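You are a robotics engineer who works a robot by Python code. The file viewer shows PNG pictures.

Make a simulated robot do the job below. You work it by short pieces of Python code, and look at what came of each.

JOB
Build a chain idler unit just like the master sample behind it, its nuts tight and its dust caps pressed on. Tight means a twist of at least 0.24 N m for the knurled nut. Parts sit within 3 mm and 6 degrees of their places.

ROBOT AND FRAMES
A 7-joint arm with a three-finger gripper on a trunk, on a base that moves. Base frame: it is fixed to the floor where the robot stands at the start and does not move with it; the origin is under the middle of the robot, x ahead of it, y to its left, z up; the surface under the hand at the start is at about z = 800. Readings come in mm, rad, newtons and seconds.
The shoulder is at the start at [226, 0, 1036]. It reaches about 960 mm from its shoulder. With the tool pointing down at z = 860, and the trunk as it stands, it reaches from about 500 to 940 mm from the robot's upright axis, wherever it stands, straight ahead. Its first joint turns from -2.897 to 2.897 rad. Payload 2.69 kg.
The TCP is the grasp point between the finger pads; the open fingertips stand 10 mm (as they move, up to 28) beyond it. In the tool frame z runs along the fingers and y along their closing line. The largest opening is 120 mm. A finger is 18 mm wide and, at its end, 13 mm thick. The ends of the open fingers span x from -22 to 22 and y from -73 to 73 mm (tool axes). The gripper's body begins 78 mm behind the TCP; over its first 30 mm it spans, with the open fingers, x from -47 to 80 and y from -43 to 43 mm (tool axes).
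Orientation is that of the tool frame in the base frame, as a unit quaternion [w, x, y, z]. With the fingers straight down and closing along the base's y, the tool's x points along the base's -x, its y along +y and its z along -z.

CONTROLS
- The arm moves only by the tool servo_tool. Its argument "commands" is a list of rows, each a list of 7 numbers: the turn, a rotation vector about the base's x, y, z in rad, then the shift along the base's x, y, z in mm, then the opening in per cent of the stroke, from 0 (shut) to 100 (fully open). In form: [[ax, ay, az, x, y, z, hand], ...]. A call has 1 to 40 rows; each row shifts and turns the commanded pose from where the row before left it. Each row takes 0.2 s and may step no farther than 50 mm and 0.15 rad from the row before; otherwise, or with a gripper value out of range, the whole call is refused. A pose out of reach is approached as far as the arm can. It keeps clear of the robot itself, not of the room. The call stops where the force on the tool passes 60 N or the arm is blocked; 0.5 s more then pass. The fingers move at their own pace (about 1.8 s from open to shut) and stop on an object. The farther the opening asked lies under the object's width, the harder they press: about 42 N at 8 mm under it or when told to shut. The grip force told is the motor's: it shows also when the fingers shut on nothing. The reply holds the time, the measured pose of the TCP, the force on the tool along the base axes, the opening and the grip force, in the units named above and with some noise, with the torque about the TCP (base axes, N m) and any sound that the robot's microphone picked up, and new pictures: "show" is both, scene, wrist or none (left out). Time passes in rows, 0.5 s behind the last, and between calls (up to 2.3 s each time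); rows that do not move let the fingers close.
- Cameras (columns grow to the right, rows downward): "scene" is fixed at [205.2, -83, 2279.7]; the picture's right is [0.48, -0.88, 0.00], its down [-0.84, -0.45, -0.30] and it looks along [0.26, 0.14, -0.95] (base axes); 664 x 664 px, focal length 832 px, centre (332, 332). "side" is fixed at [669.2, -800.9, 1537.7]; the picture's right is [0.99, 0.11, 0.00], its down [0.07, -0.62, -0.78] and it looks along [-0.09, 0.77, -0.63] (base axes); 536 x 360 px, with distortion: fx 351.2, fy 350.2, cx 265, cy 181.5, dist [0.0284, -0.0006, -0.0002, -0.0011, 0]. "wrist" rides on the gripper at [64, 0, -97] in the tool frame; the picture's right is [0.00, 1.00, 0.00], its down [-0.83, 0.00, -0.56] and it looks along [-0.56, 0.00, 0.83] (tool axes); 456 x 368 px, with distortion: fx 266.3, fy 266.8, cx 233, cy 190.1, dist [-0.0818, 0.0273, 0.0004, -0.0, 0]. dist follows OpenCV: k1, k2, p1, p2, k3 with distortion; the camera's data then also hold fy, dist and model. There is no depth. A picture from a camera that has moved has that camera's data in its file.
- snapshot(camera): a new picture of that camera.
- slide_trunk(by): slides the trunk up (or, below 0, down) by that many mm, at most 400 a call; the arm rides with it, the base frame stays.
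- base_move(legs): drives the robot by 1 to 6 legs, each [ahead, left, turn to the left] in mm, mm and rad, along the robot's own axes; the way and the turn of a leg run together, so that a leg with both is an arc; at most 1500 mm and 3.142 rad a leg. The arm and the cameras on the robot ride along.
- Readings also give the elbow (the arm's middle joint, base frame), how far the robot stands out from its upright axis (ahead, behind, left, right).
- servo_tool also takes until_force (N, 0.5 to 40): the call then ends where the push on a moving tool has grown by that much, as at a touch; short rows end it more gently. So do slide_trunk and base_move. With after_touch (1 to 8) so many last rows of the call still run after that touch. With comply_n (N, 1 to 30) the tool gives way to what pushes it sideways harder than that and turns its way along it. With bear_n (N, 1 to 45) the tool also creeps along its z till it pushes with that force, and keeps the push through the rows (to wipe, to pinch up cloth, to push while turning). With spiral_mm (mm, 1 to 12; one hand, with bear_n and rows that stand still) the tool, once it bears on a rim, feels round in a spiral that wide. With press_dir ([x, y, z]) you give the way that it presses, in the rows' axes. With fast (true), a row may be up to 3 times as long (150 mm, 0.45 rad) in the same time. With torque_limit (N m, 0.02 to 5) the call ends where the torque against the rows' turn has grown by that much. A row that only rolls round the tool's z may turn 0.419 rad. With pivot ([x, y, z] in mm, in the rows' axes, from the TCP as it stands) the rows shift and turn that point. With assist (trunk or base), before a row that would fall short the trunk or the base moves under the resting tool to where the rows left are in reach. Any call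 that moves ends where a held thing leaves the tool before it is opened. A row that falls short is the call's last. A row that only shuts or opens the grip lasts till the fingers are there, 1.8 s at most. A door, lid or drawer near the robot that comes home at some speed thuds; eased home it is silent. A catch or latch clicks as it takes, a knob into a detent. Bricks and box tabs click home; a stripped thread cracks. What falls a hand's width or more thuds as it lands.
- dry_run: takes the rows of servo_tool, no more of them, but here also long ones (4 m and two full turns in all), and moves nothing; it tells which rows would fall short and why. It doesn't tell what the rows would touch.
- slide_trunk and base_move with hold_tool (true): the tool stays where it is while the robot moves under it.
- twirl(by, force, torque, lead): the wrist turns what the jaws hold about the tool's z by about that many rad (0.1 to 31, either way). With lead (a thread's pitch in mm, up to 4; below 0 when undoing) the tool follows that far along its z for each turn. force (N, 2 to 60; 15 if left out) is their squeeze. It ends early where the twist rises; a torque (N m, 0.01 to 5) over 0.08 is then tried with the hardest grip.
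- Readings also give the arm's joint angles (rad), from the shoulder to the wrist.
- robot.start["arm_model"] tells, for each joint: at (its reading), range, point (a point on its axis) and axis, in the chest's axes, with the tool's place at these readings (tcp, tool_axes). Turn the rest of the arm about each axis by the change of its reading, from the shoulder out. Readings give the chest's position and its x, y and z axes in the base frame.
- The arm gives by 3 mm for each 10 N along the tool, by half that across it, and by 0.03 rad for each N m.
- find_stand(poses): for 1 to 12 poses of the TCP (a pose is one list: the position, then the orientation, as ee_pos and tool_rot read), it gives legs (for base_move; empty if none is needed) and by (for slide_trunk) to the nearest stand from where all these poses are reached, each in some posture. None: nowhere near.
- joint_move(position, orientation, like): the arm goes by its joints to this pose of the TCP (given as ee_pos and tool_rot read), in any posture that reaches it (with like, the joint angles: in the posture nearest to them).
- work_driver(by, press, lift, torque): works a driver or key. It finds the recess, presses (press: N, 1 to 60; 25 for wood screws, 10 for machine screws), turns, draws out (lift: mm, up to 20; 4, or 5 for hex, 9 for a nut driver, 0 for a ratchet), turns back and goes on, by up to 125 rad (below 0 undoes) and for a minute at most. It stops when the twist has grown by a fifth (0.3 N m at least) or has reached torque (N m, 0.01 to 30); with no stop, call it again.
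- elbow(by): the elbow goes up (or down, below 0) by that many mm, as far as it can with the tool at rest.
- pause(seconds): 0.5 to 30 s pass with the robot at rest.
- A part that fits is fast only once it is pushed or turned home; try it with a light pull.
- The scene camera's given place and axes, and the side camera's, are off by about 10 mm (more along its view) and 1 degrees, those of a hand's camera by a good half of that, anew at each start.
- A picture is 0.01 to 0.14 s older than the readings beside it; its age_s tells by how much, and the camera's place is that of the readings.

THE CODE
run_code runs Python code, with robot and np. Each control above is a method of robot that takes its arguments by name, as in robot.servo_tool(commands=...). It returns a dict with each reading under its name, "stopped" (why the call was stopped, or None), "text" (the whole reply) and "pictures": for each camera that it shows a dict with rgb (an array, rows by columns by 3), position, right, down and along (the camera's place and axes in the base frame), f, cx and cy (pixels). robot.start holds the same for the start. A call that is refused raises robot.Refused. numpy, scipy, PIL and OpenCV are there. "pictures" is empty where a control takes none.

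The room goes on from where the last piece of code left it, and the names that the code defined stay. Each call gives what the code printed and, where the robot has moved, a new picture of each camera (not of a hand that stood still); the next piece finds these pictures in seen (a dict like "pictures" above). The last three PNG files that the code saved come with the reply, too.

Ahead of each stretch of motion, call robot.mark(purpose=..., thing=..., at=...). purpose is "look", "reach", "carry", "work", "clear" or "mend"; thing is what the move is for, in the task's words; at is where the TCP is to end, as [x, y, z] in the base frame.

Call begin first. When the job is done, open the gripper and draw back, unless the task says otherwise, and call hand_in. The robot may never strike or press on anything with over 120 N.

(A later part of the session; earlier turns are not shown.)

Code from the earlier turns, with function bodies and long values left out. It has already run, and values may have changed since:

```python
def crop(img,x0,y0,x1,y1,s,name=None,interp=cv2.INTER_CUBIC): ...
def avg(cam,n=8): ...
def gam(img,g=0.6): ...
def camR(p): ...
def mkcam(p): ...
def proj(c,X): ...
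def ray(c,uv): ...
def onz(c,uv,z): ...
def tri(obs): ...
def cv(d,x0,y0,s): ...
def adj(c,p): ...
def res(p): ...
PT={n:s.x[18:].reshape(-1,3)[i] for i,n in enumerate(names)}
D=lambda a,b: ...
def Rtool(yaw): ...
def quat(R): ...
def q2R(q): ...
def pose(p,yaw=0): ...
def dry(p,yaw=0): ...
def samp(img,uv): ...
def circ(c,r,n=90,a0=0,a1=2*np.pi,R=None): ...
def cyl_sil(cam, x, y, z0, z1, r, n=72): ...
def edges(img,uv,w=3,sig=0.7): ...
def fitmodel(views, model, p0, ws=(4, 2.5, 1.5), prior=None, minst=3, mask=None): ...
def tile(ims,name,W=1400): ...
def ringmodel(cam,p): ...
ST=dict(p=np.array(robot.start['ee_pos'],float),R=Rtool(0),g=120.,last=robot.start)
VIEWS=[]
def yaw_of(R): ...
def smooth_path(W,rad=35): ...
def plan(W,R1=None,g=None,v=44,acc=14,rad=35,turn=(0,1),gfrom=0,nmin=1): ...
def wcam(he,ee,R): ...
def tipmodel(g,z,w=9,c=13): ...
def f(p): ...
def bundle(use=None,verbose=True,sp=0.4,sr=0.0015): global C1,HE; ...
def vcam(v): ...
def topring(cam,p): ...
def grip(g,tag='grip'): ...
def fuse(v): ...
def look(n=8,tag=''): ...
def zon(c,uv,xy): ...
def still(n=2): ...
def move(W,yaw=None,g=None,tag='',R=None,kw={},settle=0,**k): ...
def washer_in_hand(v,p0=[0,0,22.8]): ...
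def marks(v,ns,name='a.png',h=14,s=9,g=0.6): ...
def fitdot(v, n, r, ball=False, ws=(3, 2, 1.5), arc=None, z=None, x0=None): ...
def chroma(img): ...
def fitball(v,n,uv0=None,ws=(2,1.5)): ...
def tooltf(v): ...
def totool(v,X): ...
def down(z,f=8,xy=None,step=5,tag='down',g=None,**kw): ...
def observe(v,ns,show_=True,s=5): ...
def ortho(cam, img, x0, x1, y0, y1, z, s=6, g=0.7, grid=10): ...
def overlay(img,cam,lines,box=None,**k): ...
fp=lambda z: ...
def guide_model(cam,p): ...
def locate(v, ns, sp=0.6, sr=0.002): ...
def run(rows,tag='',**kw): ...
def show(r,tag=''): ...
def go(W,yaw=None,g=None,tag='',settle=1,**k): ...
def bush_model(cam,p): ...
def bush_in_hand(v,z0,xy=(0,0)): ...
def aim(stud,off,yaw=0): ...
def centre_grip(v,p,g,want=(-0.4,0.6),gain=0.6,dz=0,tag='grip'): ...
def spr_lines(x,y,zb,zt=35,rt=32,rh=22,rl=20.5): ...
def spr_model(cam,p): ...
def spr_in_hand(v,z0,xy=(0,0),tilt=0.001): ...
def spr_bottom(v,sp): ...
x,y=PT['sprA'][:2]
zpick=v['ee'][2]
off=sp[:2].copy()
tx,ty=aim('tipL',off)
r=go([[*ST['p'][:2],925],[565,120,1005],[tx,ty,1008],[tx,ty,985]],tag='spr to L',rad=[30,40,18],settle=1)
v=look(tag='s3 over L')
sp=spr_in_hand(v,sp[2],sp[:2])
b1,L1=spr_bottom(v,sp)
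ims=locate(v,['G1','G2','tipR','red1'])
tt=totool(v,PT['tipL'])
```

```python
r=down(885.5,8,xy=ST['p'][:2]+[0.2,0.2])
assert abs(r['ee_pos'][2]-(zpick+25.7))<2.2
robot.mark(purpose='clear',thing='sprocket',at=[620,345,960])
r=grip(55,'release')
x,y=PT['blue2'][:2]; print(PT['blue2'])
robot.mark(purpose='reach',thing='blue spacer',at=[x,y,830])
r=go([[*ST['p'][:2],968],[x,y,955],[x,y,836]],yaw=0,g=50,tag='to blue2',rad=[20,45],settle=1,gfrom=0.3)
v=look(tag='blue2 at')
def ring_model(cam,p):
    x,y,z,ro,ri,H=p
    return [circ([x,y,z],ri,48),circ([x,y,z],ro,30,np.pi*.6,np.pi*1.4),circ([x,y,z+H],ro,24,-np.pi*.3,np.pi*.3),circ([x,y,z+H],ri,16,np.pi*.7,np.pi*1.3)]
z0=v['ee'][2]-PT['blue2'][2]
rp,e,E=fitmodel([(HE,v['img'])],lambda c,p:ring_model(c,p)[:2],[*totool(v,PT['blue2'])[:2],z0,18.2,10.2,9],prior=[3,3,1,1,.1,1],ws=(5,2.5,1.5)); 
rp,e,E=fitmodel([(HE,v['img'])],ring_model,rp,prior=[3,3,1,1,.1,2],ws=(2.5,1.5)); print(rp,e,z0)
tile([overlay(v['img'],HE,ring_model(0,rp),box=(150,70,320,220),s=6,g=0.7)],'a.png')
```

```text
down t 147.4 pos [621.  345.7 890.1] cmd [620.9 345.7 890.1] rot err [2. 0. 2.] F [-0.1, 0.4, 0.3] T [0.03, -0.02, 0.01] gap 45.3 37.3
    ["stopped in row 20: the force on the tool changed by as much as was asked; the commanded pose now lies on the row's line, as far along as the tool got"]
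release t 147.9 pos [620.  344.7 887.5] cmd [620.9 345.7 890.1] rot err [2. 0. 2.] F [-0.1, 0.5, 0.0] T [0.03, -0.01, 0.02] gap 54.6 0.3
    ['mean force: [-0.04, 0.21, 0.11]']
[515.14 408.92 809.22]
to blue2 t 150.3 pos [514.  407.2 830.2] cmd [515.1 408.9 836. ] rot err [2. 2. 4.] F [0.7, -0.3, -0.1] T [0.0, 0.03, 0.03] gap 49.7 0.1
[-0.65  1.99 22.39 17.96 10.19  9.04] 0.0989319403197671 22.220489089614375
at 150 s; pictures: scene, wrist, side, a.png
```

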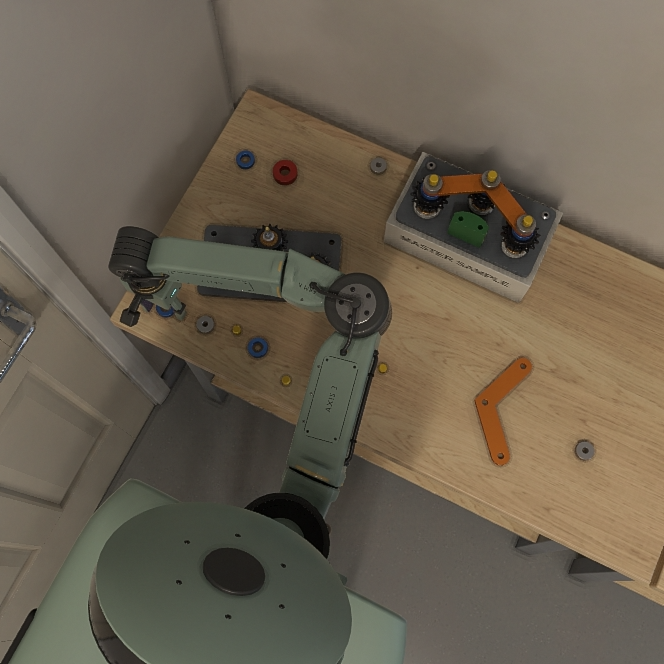

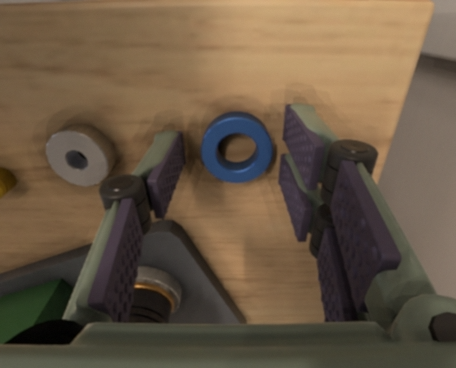

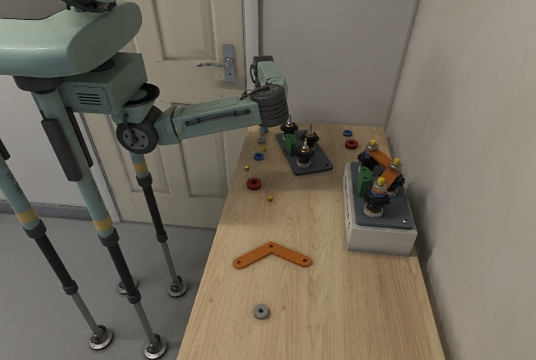

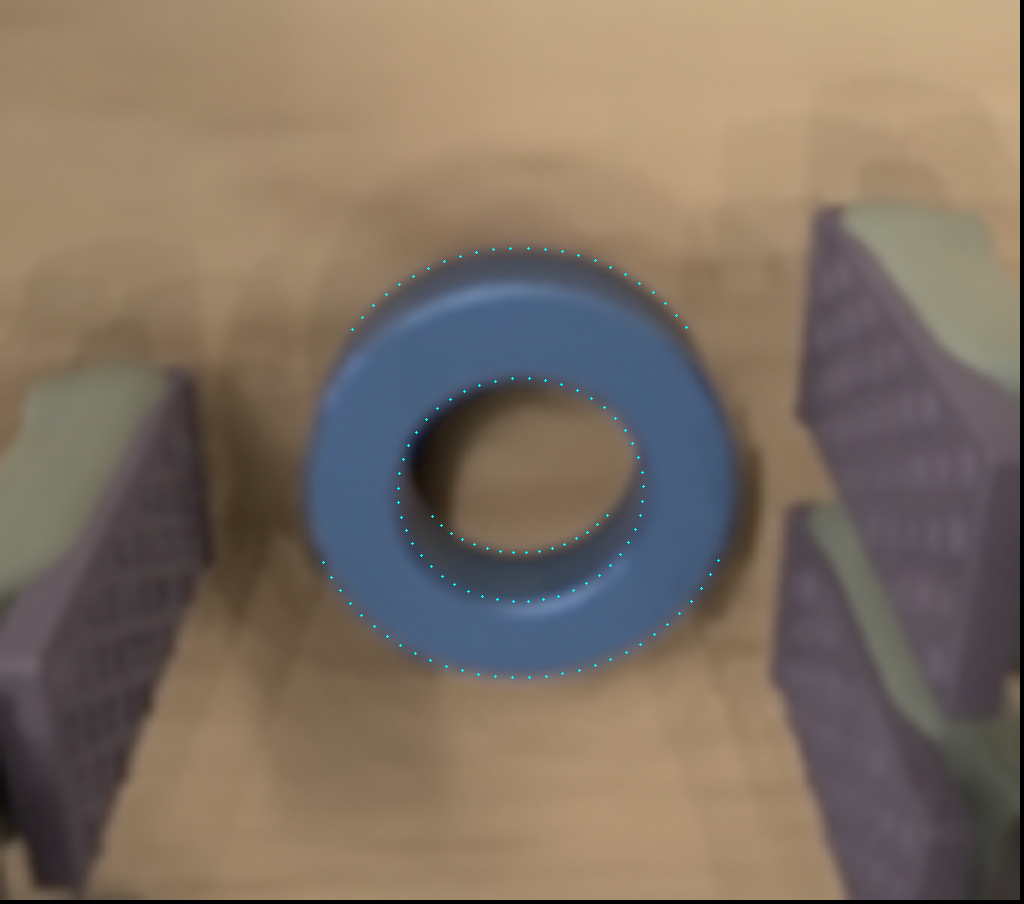

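```python
ims=observe(v,['blue2','nutB'])
ST['p'][2]-=3
r=centre_grip(v,rp,27,want=(-0.4,0.5),gain=0.6,dz=-1)
def ring_in_hand(v,p0):
    mk=lambda cam,L,uv:(np.abs(L[:,1])<16.3)*1.
    p,e,E=fitmodel([(HE,v['img'])],lambda c,p:ring_model(c,p)[:2],[*p0[:3],17.96,10.19,9.04],prior=[3,3,1.5,.02,.02,.02],ws=(4,2.5),mask=mk)
    p,e,E=fitmodel([(HE,v['img'])],ring_model,p,prior=[3,3,1.5,.02,.02,.02],ws=(2,1.5),mask=mk); print('ring',p[:3],round(e,2)); return p
v=look(tag='blue2 gripped'); rp=ring_in_hand(v,[-0.5,0.5,21.5]); zpick=v['ee'][2]; print(zpick)
im1=overlay(v['img'],HE,ring_model(0,rp),box=(150,70,320,220),s=4,g=0.7)
assert 32<r['finger_gap']<37 and rp[2]<24
off=rp[:2].copy(); tx,ty=aim('tipL',off)
robot.mark(purpose='carry',thing='blue spacer',at=[tx,ty,903])
r=go([[*ST['p'][:2],978],[tx,ty,978],[tx,ty,953]],tag='blue to L',rad=[55,18],settle=1)
v=look(tag='bl2 over L'); rp=ring_in_hand(v,rp)
ims=locate(v,['G1','G2','tipR','red1','blue1']); tt=totool(v,PT['tipL']); print(tt,tooltf(v)[0])
tile([overlay(v['img'],HE,ring_model(0,rp)+[totool(v,np.array([PT[n] for n in PT]))],box=(0,0,456,368),s=2,g=0.7),im1]+ims,'a.png',W=1600)
```

```text
blue2 r 10.16 e 0.18 d [-1.02 -0.29] | nutB r 5.55 e 0.15 d [-0.65 -1.28] | 
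grip t 151.8 pos [513.6 408.5 834. ] cmd [515.3 409.8 832. ] rot err [2. 2. 2.] F [-0.2, -0.3, -0.7] T [-0.03, -0.01, -0.01] gap 33.7 24.9
ring [-0.64 -0.05 23.1 ] 0.1
833.2868551894344
blue to L t 154.0 pos [619.4 344.  954.1] cmd [620.6 345.6 953. ] rot err [2. 2. 4.] F [-0.2, -0.7, -0.1] T [-0.05, 0.03, 0.04] gap 33.7 25.0
ring [-0.76 -0.06 23.46] 0.1
G1 r 4.11 e 0.08 d [-0.28 -1.05] | G2 r 4.08 e 0.01 d [-0.29 -0.87] | tipR r 3.17 e 0.11 d [-0.82 -0.32] | red1 r 9.66 e 0.12 d [-1.19 -1.01] | blue1 r 9.7 e 0.09 d [-0.26 -1.3 ] | 
dq [-0.49 -0.46  0.37] [0.09 1.1  0.41] res [ 0.2 -0.   0.1 -0.1 -0.1  0.2 -0.1  0.2  0.1 -0.2]
[-1.37  0.28 40.71] [619.39 344.82 954.14]
at 154 s; pictures: scene, wrist, side, a.png
```

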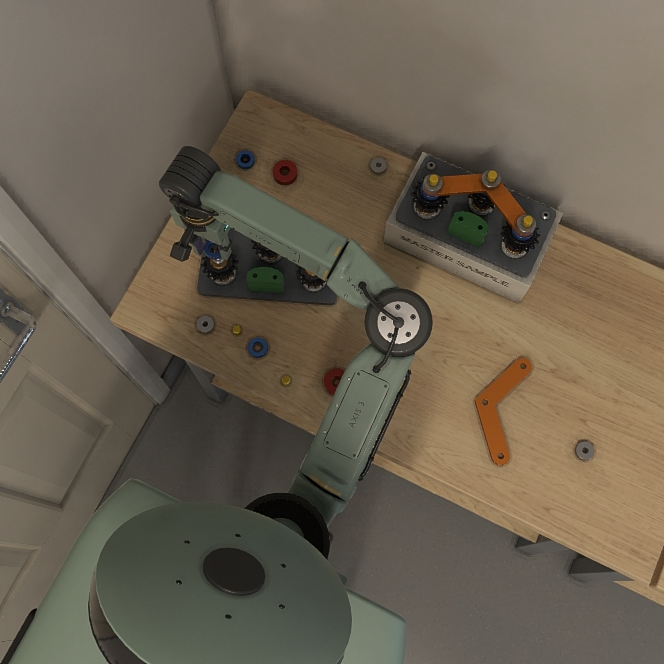

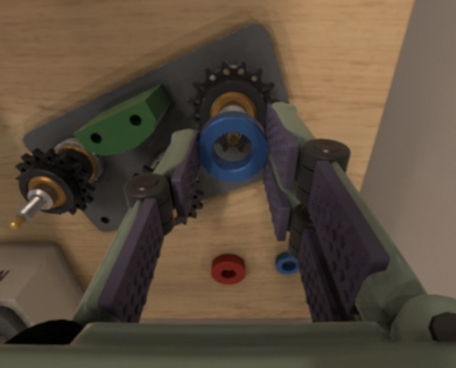

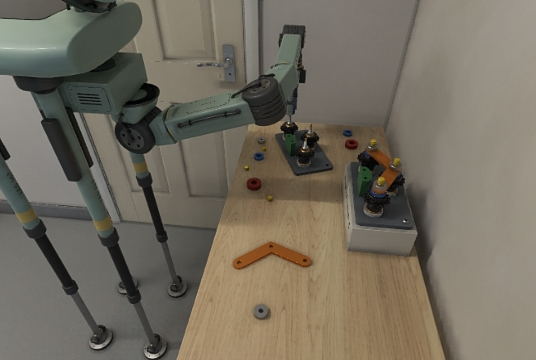

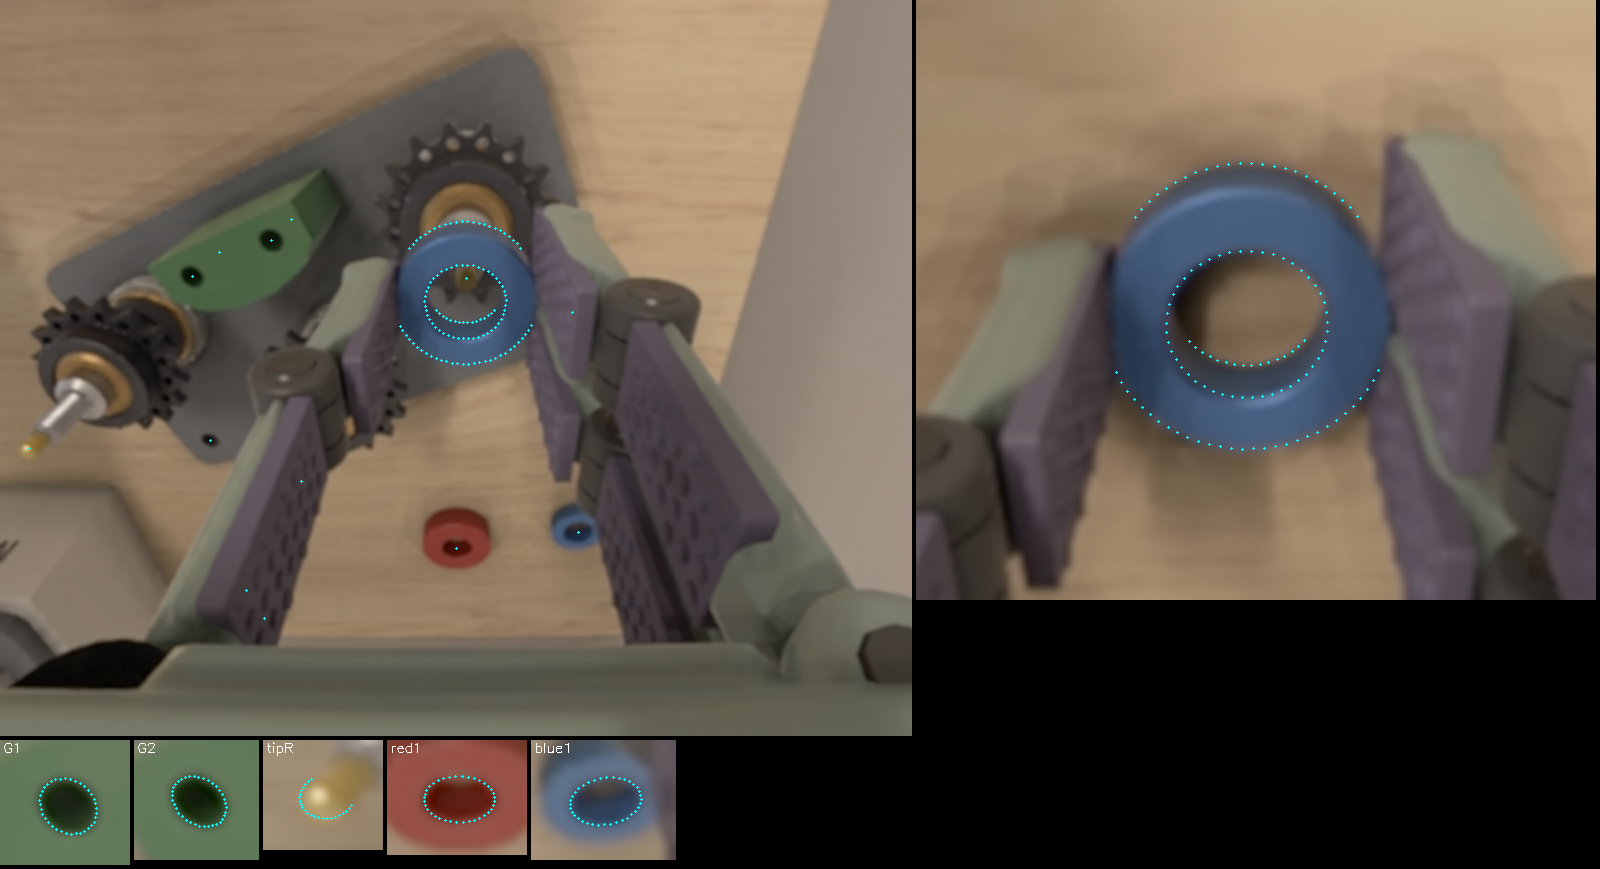

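```python
r=down(901.5,6,xy=ST['p'][:2]+[0.2,0.0])
print(r['ee_pos'][2]-zpick)
assert abs(r['ee_pos'][2]-(zpick+71.8))<2.5
robot.mark(purpose='clear',thing='blue spacer',at=[620,345,960])
r=grip(48,'release')
def resync(gain=0.8):
    e=np.array(ST['last']['ee_pos'])[2]-ST['p'][2]; ST['p'][2]+=e*gain
resync()
x,y=PT['blue3'][:2]; print(PT['blue3'])
robot.mark(purpose='reach',thing='blue spacer',at=[x,y,830])
r=go([[*ST['p'][:2],966],[x,y,955],[x,y,834]],yaw=0,g=48,tag='to blue3',rad=[20,45],settle=1)
v=look(tag='blue3 at'); rp=ring_in_hand(v,totool(v,PT['blue3']))
tile([overlay(v['img'],HE,ring_model(0,rp)+[totool(v,np.array([PT[n] for n in PT]))],box=(0,0,456,368),s=2,g=0.7)],'a.png')
```

```text
down t 157.0 pos [618.6 345.8 908.3] cmd [620.8 345.6 908.3] rot err [2. 2. 2.] F [-1.0, -0.7, 1.5] T [0.01, 0.03, 0.02] gap 33.7 24.6
    ["stopped in row 11: the force on the tool changed by as much as was asked; the commanded pose now lies on the row's line, as far along as the tool got"]
75.01314481056556
Traceback (most recent call last):
  File "code64", line 4, in <module>
    assert abs(r['ee_pos'][2]-(zpick+71.8))<2.5
           ^^^^^^^^^^^^^^^^^^^^^^^^^^^^^^^^^^^^
AssertionError
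at 157 s; pictures: scene, wrist, side
```

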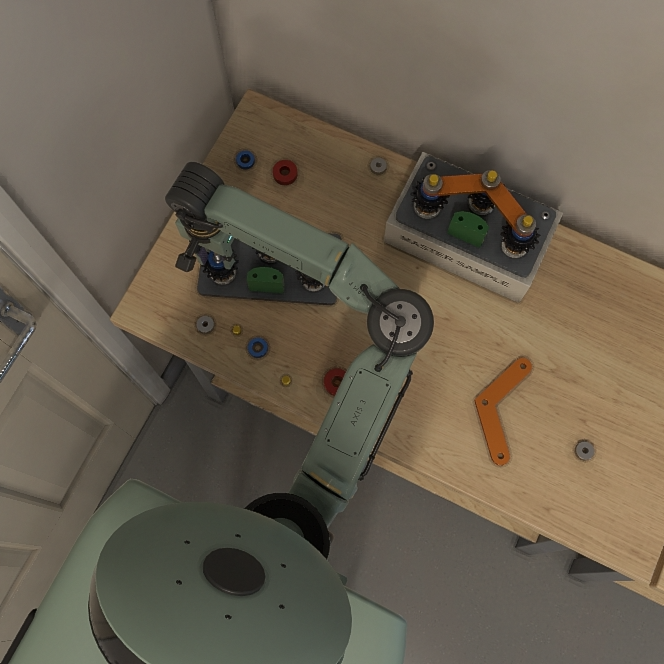

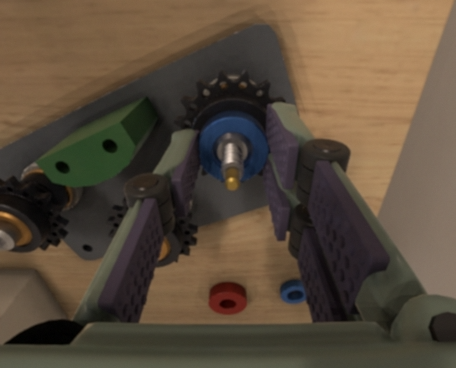

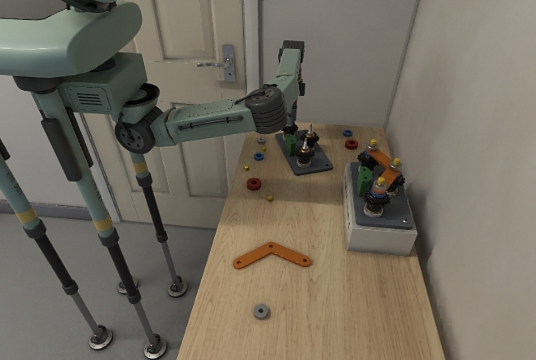

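```python
v=look(tag='bl2 seated'); rp=ring_in_hand(v,rp)
ims=locate(v,['G1','G2','tipL','ph2','red1']); t,Rm=tooltf(v); print(t,totool(v,PT['tipL']),'ring top z',t[2]-rp[2])
# heights of bush top and shoulder on the right stud, from earlier views
hm=lambda cam,p:[circ([p[0],p[1],p[2]],p[3],40)]
us=[u for u in VIEWS if u['tag'] in ('s2 over M','s3 over L','bl2 over L')]
for r0,z0,nm in [(16,872,'sprocket bore top'),(10,882,'shoulder')]:
    p,e,E=fitmodel([(vcam(u),u['img']) for u in us],hm,[*PT['tipR'][:2],z0,r0],prior=[.3,.3,4,.3],ws=(2.5,1.5)); print(nm,p,e)
    ims+=[overlay(u['img'],vcam(u),hm(0,p),s=6) for u in us]
tile([overlay(v['img'],HE,ring_model(0,rp),box=(170,70,300,210),s=6,g=0.7)]+ims,'a.png',W=1600)
```

```text
ring [-0.97  0.11 24.3 ] 0.27
G1 r 4.22 e 0.09 d [-0.42  0.08] | G2 r 4.19 e 0.09 d [-0.29  0.  ] | tipL r 3.03 e 0.08 d [0.26 0.44] | ph2 r 4.87 e 0.03 d [0.   0.09] | red1 r 9.81 e 0.09 d [0.08 0.66] | 
dq [-0.67 -1.18  0.33] [ 0.41 -0.42 -0.71] res [ 0.1  0.4  0.   0.2 -0.1 -0.4 -0.  -0.1 -0.2  0. ]
[619.91 345.34 907.47] [-0.77 -0.18 -5.96] ring top z 883.172428508264
sprocket bore top [683.66 186.92 872.    15.55] 0.18368893186865115
shoulder [683.96 187.16 882.15  10.26] 0.10895096998880095
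at 157 s; pictures: a.png
```

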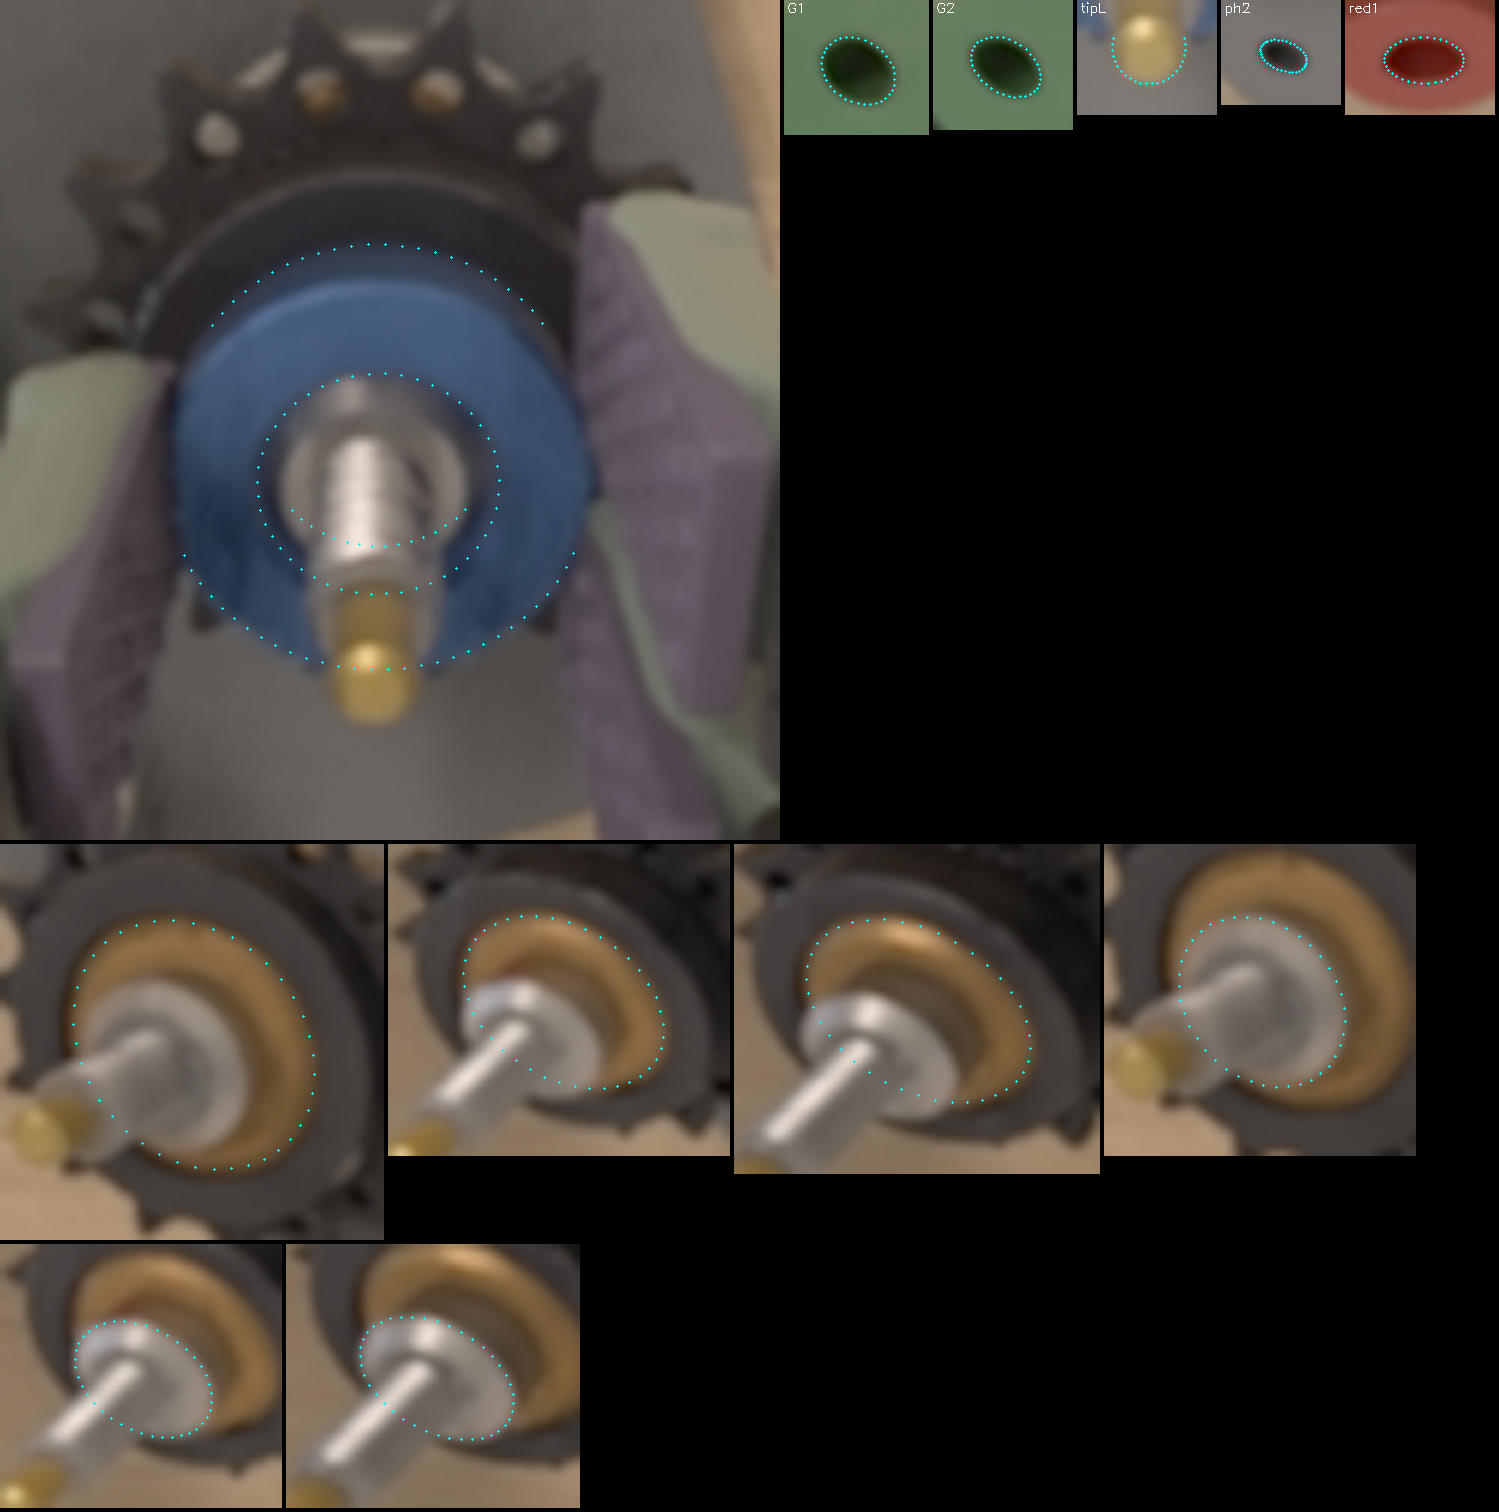

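```python
robot.mark(purpose='clear',thing='blue spacer',at=[620,345,960])
r=grip(48,'release')
v=look(tag='bl2 released'); rp_=ring_in_hand(v,rp); ims=locate(v,['G1','G2','tipL']); print('ring top z',tooltf(v)[0][2]-rp_[2])
def resync(gain=0.8):
    e=np.array(ST['last']['ee_pos'])[2]-ST['p'][2]; ST['p'][2]+=e*gain
resync()
x,y=PT['blue3'][:2]; print(PT['blue3'])
robot.mark(purpose='reach',thing='blue spacer',at=[x,y,830])
r=go([[*ST['p'][:2],966],[x,y,955],[x,y,834]],yaw=0,g=48,tag='to blue3',rad=[20,45],settle=1)
v=look(tag='blue3 at'); rp=ring_in_hand(v,totool(v,PT['blue3']))
tile([overlay(v['img'],HE,ring_model(0,rp)+[totool(v,np.array([PT[n] for n in PT]))],box=(0,0,456,368),s=2,g=0.7)],'a.png')
```

```text
release t 157.6 pos [620.6 346.  907. ] cmd [620.8 345.6 908.3] rot err [2. 2. 2.] F [0.1, 0.9, 0.0] T [-0.05, 0.04, 0.01] gap 48.0 0.5
    ['mean force: [-0.4, -0.09, 0.22]']
ring [ 0.13 -0.48 23.59] 0.19
G1 r 4.19 e 0.09 d [-0.8   0.26] | G2 r 4.12 e 0.08 d [-0.87  0.39] | tipL r 3.01 e 0.01 d [-0.22  0.1 ] | 
dq [-1.24 -1.17  2.29] [ 0.33 -0.11  0.08] res [ 0.1  0.3 -0.1  0.2  0.  -0.3]
ring top z 883.581800304478
[521.24 220.38 809.21]
to blue3 t 159.9 pos [520.6 221.5 832.4] cmd [521.2 220.4 834. ] rot err [2. 2. 2.] F [-0.1, -0.1, 0.5] T [-0.01, -0.02, 0.01] gap 47.4 0.1
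ring [-0.04 -0.   23.46] 0.12
at 160 s; pictures: scene, wrist, side, a.png
```

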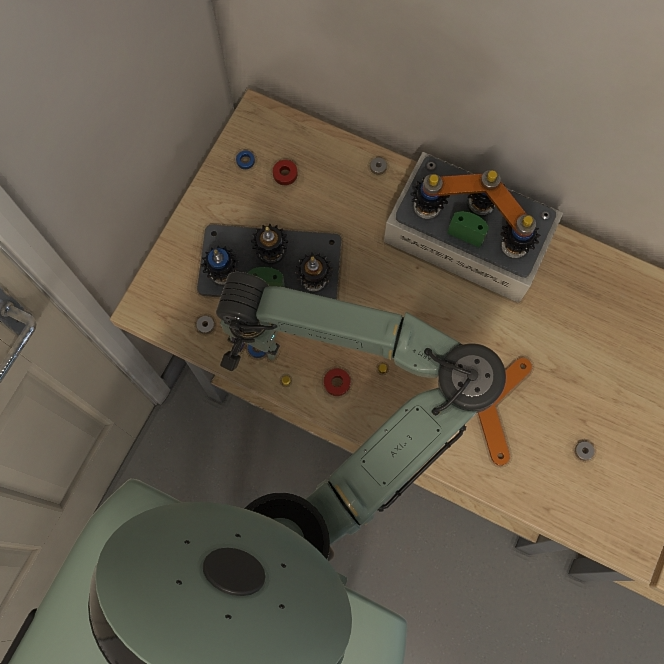

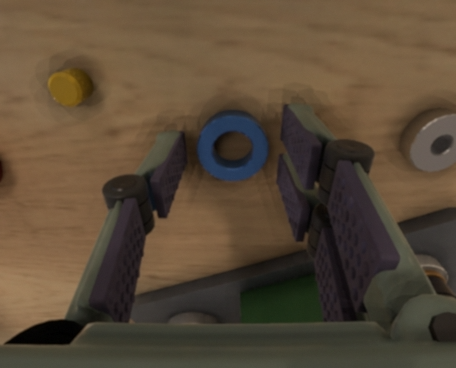

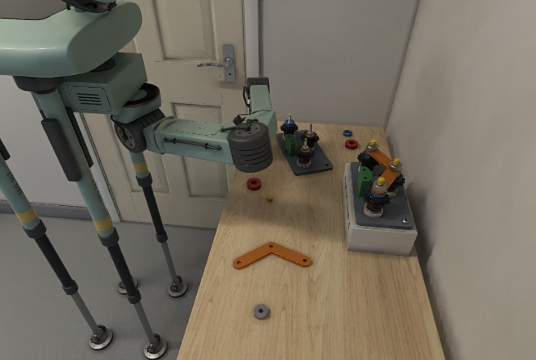

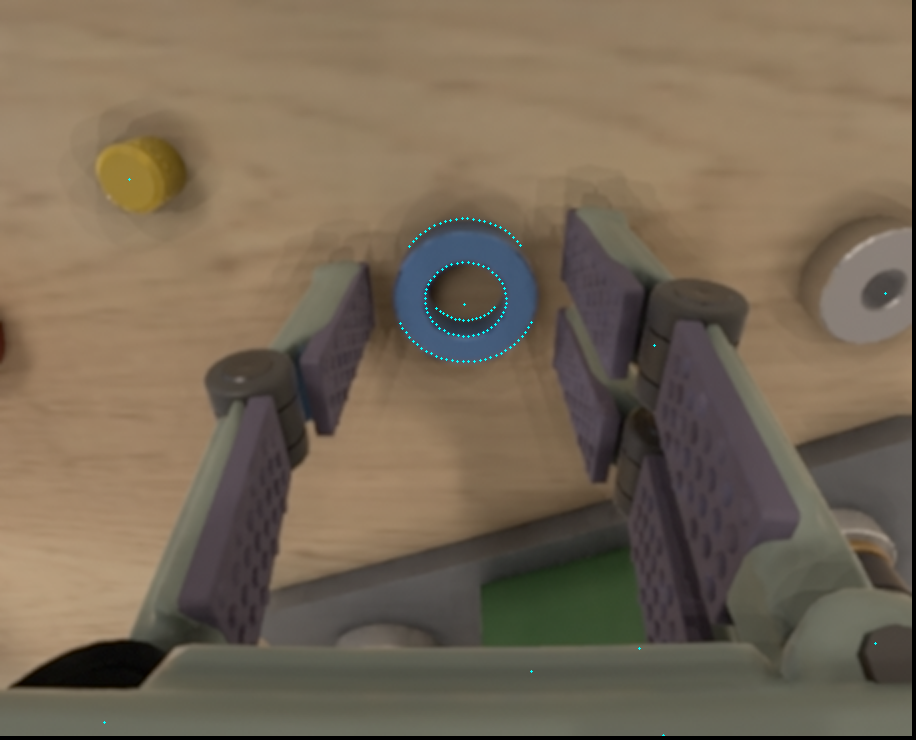

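```python
ims=observe(v,['blue3','nutB'])
def cap_model(cam,p):
    x,y,z,r,H,rt=p
    return cyl_sil(cam,x,y,z-H,z-0.6,r,48)
cp,e,E=fitmodel([(vcam(v),chroma(v['img']))],cap_model,[*PT['cap2'],7.5,11,0],prior=[2,2,.5,1,2,1]); print('cap2',cp,e,PT['cap2'])
r=run([[0,0,0,0,0,-1.8,48/1.2],[0,0,0,0,0,0,26/1.2]],'grip')
v=look(tag='blue3 gripped'); rp=ring_in_hand(v,[-0.3,0.3,22]); zpick=v['ee'][2]; print(zpick)
assert 32<r['finger_gap']<37 and rp[2]<24.5
off=rp[:2].copy(); tx,ty=aim('tipR',off)
robot.mark(purpose='carry',thing='blue spacer',at=[tx,ty,905])
r=go([[*ST['p'][:2],978],[tx,ty,978],[tx,ty,953]],tag='blue to R',rad=[60,18],settle=1)
v=look(tag='bl3 over R'); rp=ring_in_hand(v,rp)
ims=locate(v,['G1','G2','tipR','tipM','nutA']); tt=totool(v,PT['tipR']); print(tt,tooltf(v)[0])
tile([overlay(v['img'],HE,ring_model(0,rp)+[totool(v,np.array([PT[n] for n in PT]))],box=(0,0,456,368),s=2,g=0.7)]+ims,'a.png',W=1600)
```

```text
blue3 r 10.1 e 0.19 d [-0.93  0.32] | nutB r 5.44 e 0.22 d [-0.87 -1.07] | 
cap2 [489.06 145.92 810.28   7.38  11.71   0.  ] 0.1075288682821095 [488.9  145.9  810.28]
grip t 161.0 pos [521.7 220.7 831.9] cmd [521.2 220.4 832.2] rot err [2. 2. 2.] F [0.5, 0.2, 0.2] T [-0.02, -0.02, 0.0] gap 34.1 29.8
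ring [ 1.43  0.57 22.46] 0.11
831.6368551894344
blue to R t 163.6 pos [682.  185.7 954. ] cmd [685.5 187.1 953. ] rot err [2. 2. 2.] F [-0.4, -1.0, -0.2] T [-0.01, 0.0, 0.01] gap 34.1 29.7
ring [ 1.35  0.55 22.65] 0.2
G1 r 4.26 e 0.08 d [ 0.08 -0.52] | G2 r 4.33 e 0.09 d [ 0.1 -0.4] | tipR r 3.35 e 0.1 d [ 0.86 -0.11] | tipM r 2.86 e 0.09 d [-0.25 -0.7 ] | nutA r 4.52 e 0.09 d [-0.6  -0.19] | 
dq [ 1.43 -0.75 -0.85] [-0.27  0.14  0.3 ] res [ 0.   0.1 -0.   0.  -0.2 -1.3  0.2  0.2  0.1  0. ]
[-1.12  1.66 40.38] [682.44 185.45 953.79]
at 164 s; pictures: scene, wrist, side, a.png
```

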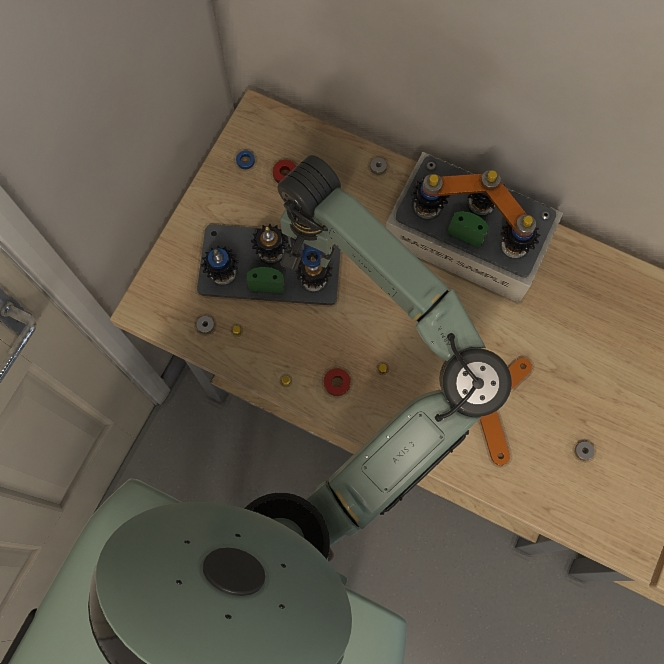

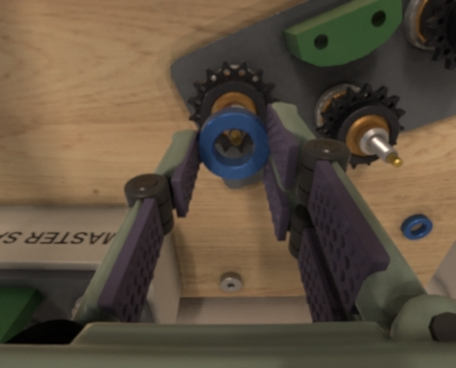

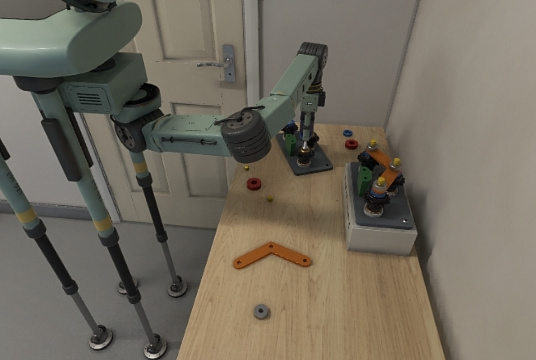

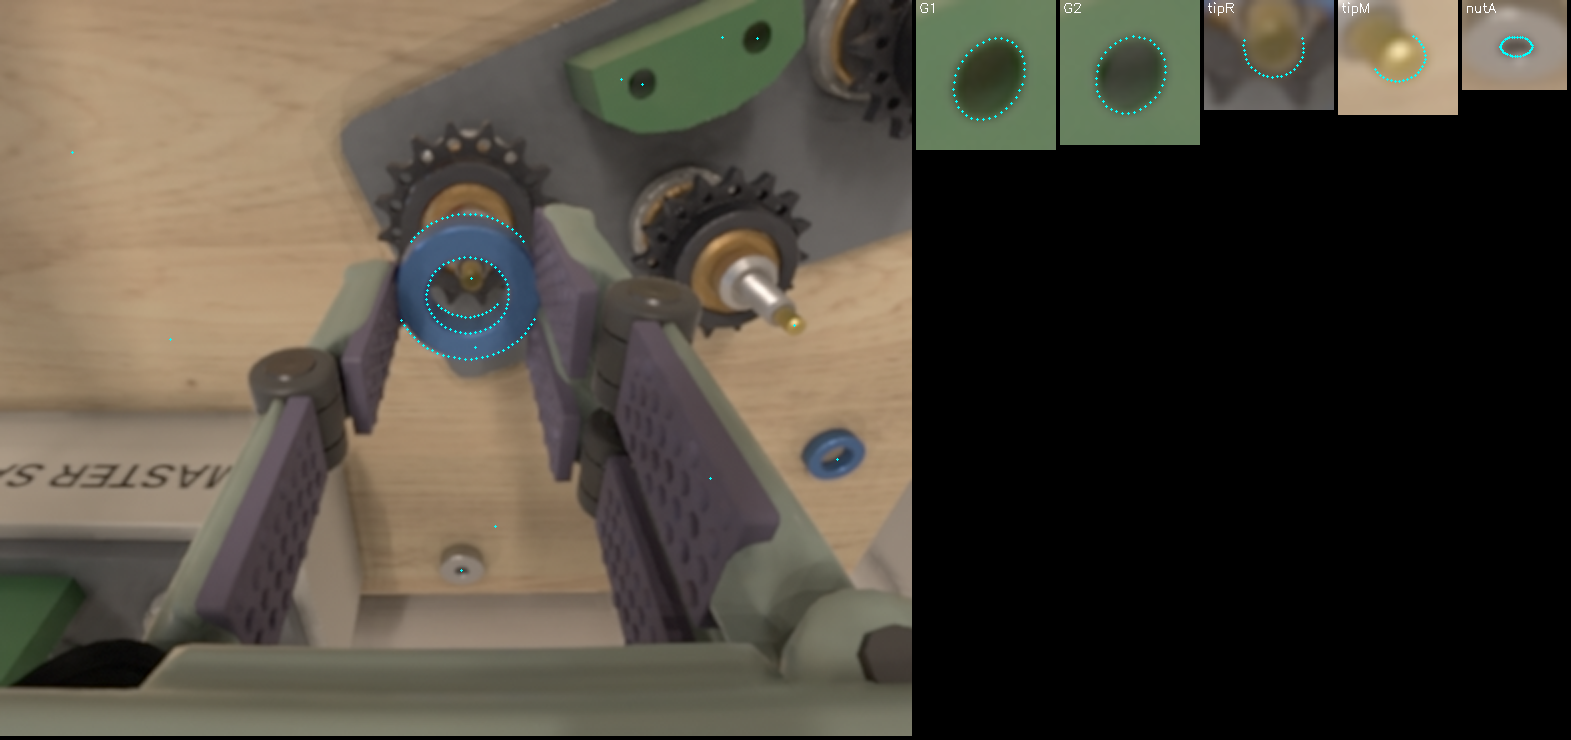

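```python
v['obs'].pop('tipR')
r=down(919,6,xy=ST['p'][:2]+[0.2,0.1],step=6)
v=look(tag='bl3 thread R')
ims=locate(v,['G1','G2','tipR','tipM']); tt=totool(v,PT['tipR']); print(tt,tooltf(v)[0],rp[:3])
d=v['R']@np.r_[tt[:2]-rp[:2],0]; print(d)
if np.linalg.norm(d)<1.5:
    r=down(902,6,xy=ST['p'][:2]+d[:2]*0.7,step=3)
    print(r['ee_pos'][2]-zpick)
```

```text
down t 165.4 pos [684.1 187.2 919.7] cmd [685.7 187.2 919. ] rot err [2. 2. 2.] F [0.7, 1.0, -0.2] T [0.02, -0.04, 0.0] gap 34.1 30.3
G1 r 4.33 e 0.1 d [-0.48 -0.13] | G2 r 4.35 e 0.09 d [-0.45  0.01] | tipR r 3.18 e 0.09 d [-0.01  0.36] | tipM r 2.87 e 0.04 d [-0.65 -0.1 ] | 
dq [ 1.56 -1.06 -2.21] [ 0.18 -0.26  0.13] res [ 0.1  0.1 -0.   0.2 -0.3 -0.5  0.2  0.1]
[1.22 0.65 5.76] [684.73 186.6  919.17] [ 1.35  0.55 22.65]
[ 0.13  0.1  -0.  ]
down t 167.3 pos [684.1 186.7 906.8] cmd [685.8 187.3 906.8] rot err [2. 2. 2.] F [0.9, 0.3, 0.6] T [-0.02, -0.02, -0.02] gap 34.1 30.2
    ["stopped in row 6: the force on the tool changed by as much as was asked; the commanded pose now lies on the row's line, as far along as the tool got"]
75.16314481056554
at 167 s; pictures: scene, wrist, side
```

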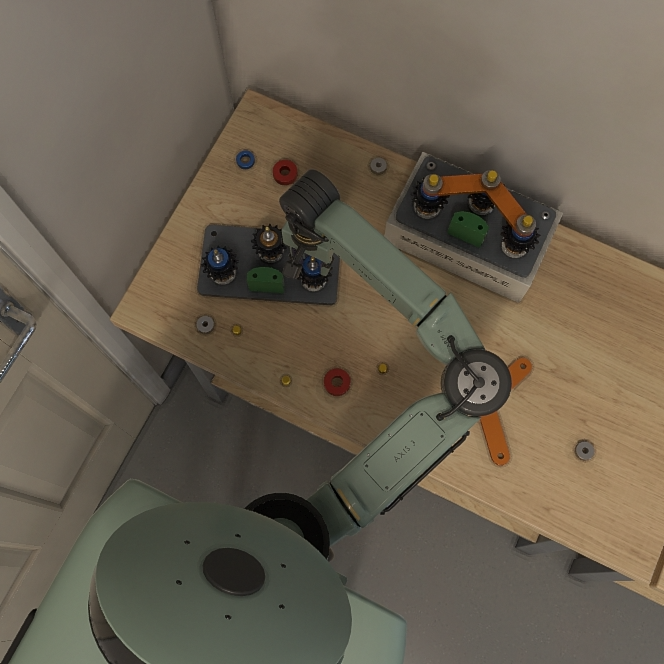

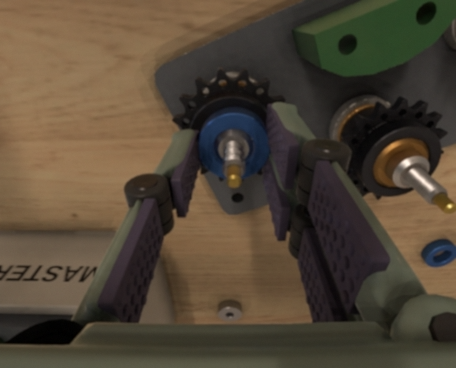

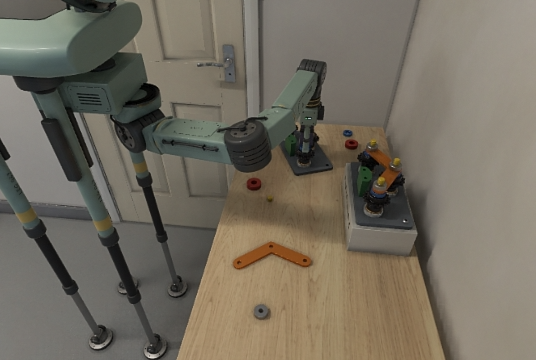

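```python
robot.mark(purpose='clear',thing='blue spacer',at=[685,187,965])
r=grip(48,'release'); resync()
r=go([[*ST['p'][:2],968]],tag='rise',settle=0)
x,y=PT['blue1'][:2]; print(PT['blue1'])
robot.mark(purpose='reach',thing='blue spacer',at=[x,y,831])
r=robot.base_move(legs=[[45,25,0]]); print(r['text']); print({k:(p['position'],p['right']) for k,p in r['pictures'].items()})
ST['last']=r; ST['p']=np.array(r['ee_pos'],float); ST['R']=q2R(r['tool_rot'])
v=look(tag='after base')
tile([overlay(v['img'],vcam(v),[np.array([PT[n] for n in PT])],box=(0,0,456,368),s=3,g=0.7)],'a.png',W=1600)
```

```text
release t 167.9 pos [684.1 186.7 906.7] cmd [685.8 187.3 906.8] rot err [2. 2. 2.] F [-0.4, -0.4, -0.6] T [0.0, -0.01, 0.0] gap 47.8 0.0
    ['mean force: [-0.27, 0.2, 0.22]']
rise t 169.1 pos [685.1 186.5 967.4] cmd [685.8 187.3 968. ] rot err [2. 0. 2.] F [1.1, 0.2, 0.4] T [-0.02, 0.03, 0.0] gap 47.8 0.0
[849.26 420.75 809.23]
time: 170.3
ee_pos: [730.8, 210.1, 968.5]
tool_rot: [-0.001, 0.0, 1.0, 0.001]
force: [-0.1, 0.0, 0.1]
ft_torque: [0.01, 0.02, 0.01]
finger_gap: 47.8
finger_force: 0.1
joint angles: [0.508, 1.817, -1.344, 1.716, -1.29, 1.752, -1.88]
elbow: [588.4, -116.3, 1128.3]
trunk travel left (down, up): [-610.0, 4.0]
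robot x, y, heading: [45.2, 22.9, -0.004]
stands out: [733.0, 306.0, 306.0, 306.0]
chest position: [169.7, 24.5, 1032.3]
chest axes: [[1.0, -0.0018, -0.0003], [0.0018, 1.0, -0.0001], [0.0003, 0.0001, 1.0]]
{'scene': (array([ 205.2,  -83. , 2279.7]), array([ 0.48, -0.88,  0.  ]))}
at 170 s; pictures: scene, wrist, side, a.png
```

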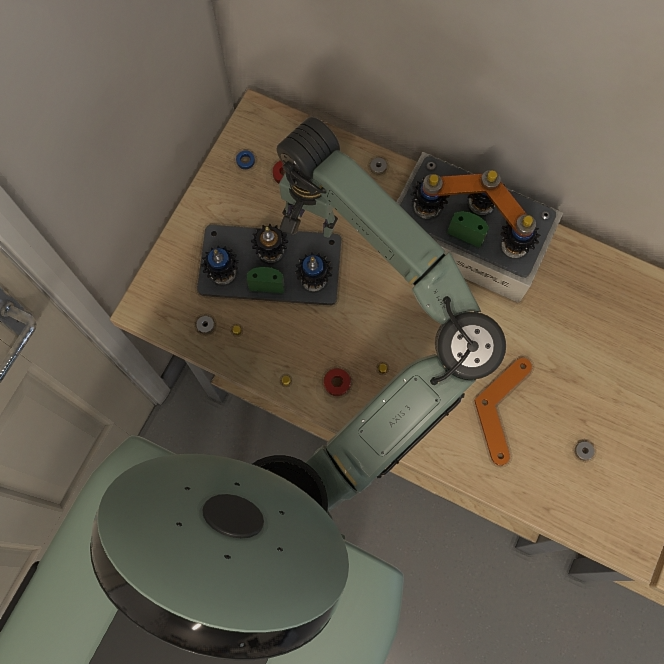

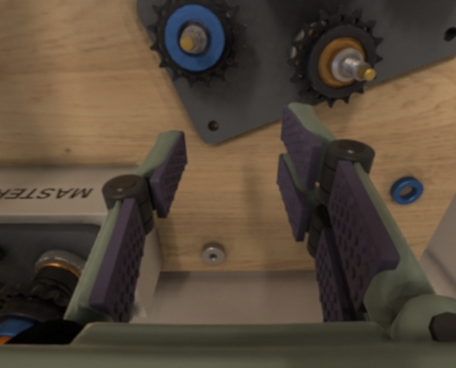

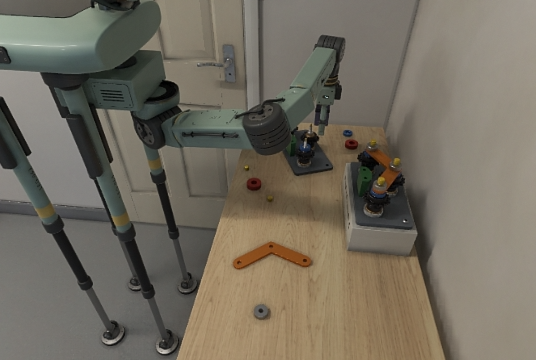

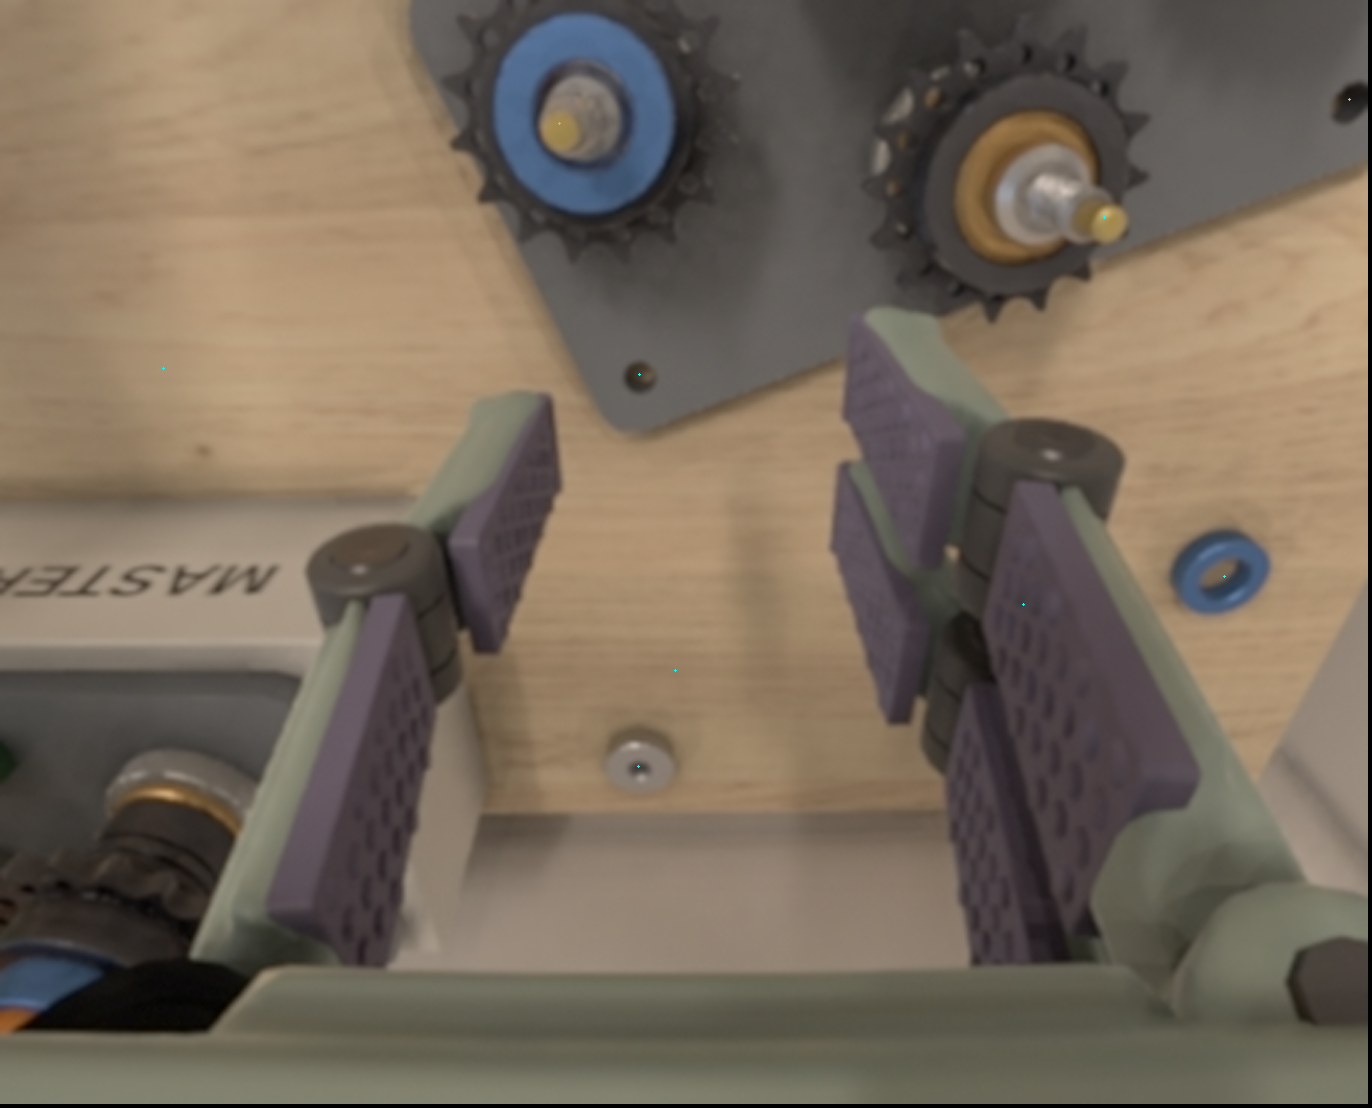

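```python
ims=locate(v,['tipR','tipM','ph1','ph2','nutA'],sp=2,sr=0.003); print(tooltf(v)[0],v['ee_raw'])
ST['p']=(v['ee']+np.array([0.5,0.4,-0.3]))
x,y=PT['blue1'][:2]
robot.mark(purpose='reach',thing='blue spacer',at=[x,y,831])
r=go([[x-12,y-14,915],[x,y,875],[x,y,833.5]],yaw=0,g=48,tag='to blue1',rad=[35,15],settle=1)
v=look(tag='blue1 at'); rp=ring_in_hand(v,totool(v,PT['blue1']))
tile([overlay(v['img'],HE,ring_model(0,rp)+[totool(v,np.array([PT[n] for n in PT]))],box=(0,0,456,368),s=2,g=0.7)]+ims,'a.png')
```

```text
tipR r 5.44 e 0.13 d [0.23 1.67] | tipM r 3.68 e 0.21 d [1.   0.45] | ph1 r 5.18 e 0.1 d [1.05 0.87] | ph2 r 5.32 e 0.09 d [0.97 0.37] | nutA r 4.51 e 0.11 d [1.15 0.15] | 
dq [-0.07  1.57  2.73] [-0.49 -0.82  0.16] res [-1.3  0.6  0.7 -0.5 -0.2  0.3  0.4 -0.3  0.  -0.1]
[730.26 209.53 967.6 ] [730.8 210.1 968.5]
to blue1 t 172.7 pos [849.  418.9 834.1] cmd [849.3 420.8 833.5] rot err [2. 2. 0.] F [-0.2, -0.1, 0.2] T [0.03, -0.02, 0.0] gap 47.8 0.1
ring [-0.71  2.33 24.98] 0.11
at 173 s; pictures: scene, wrist, side, a.png
```

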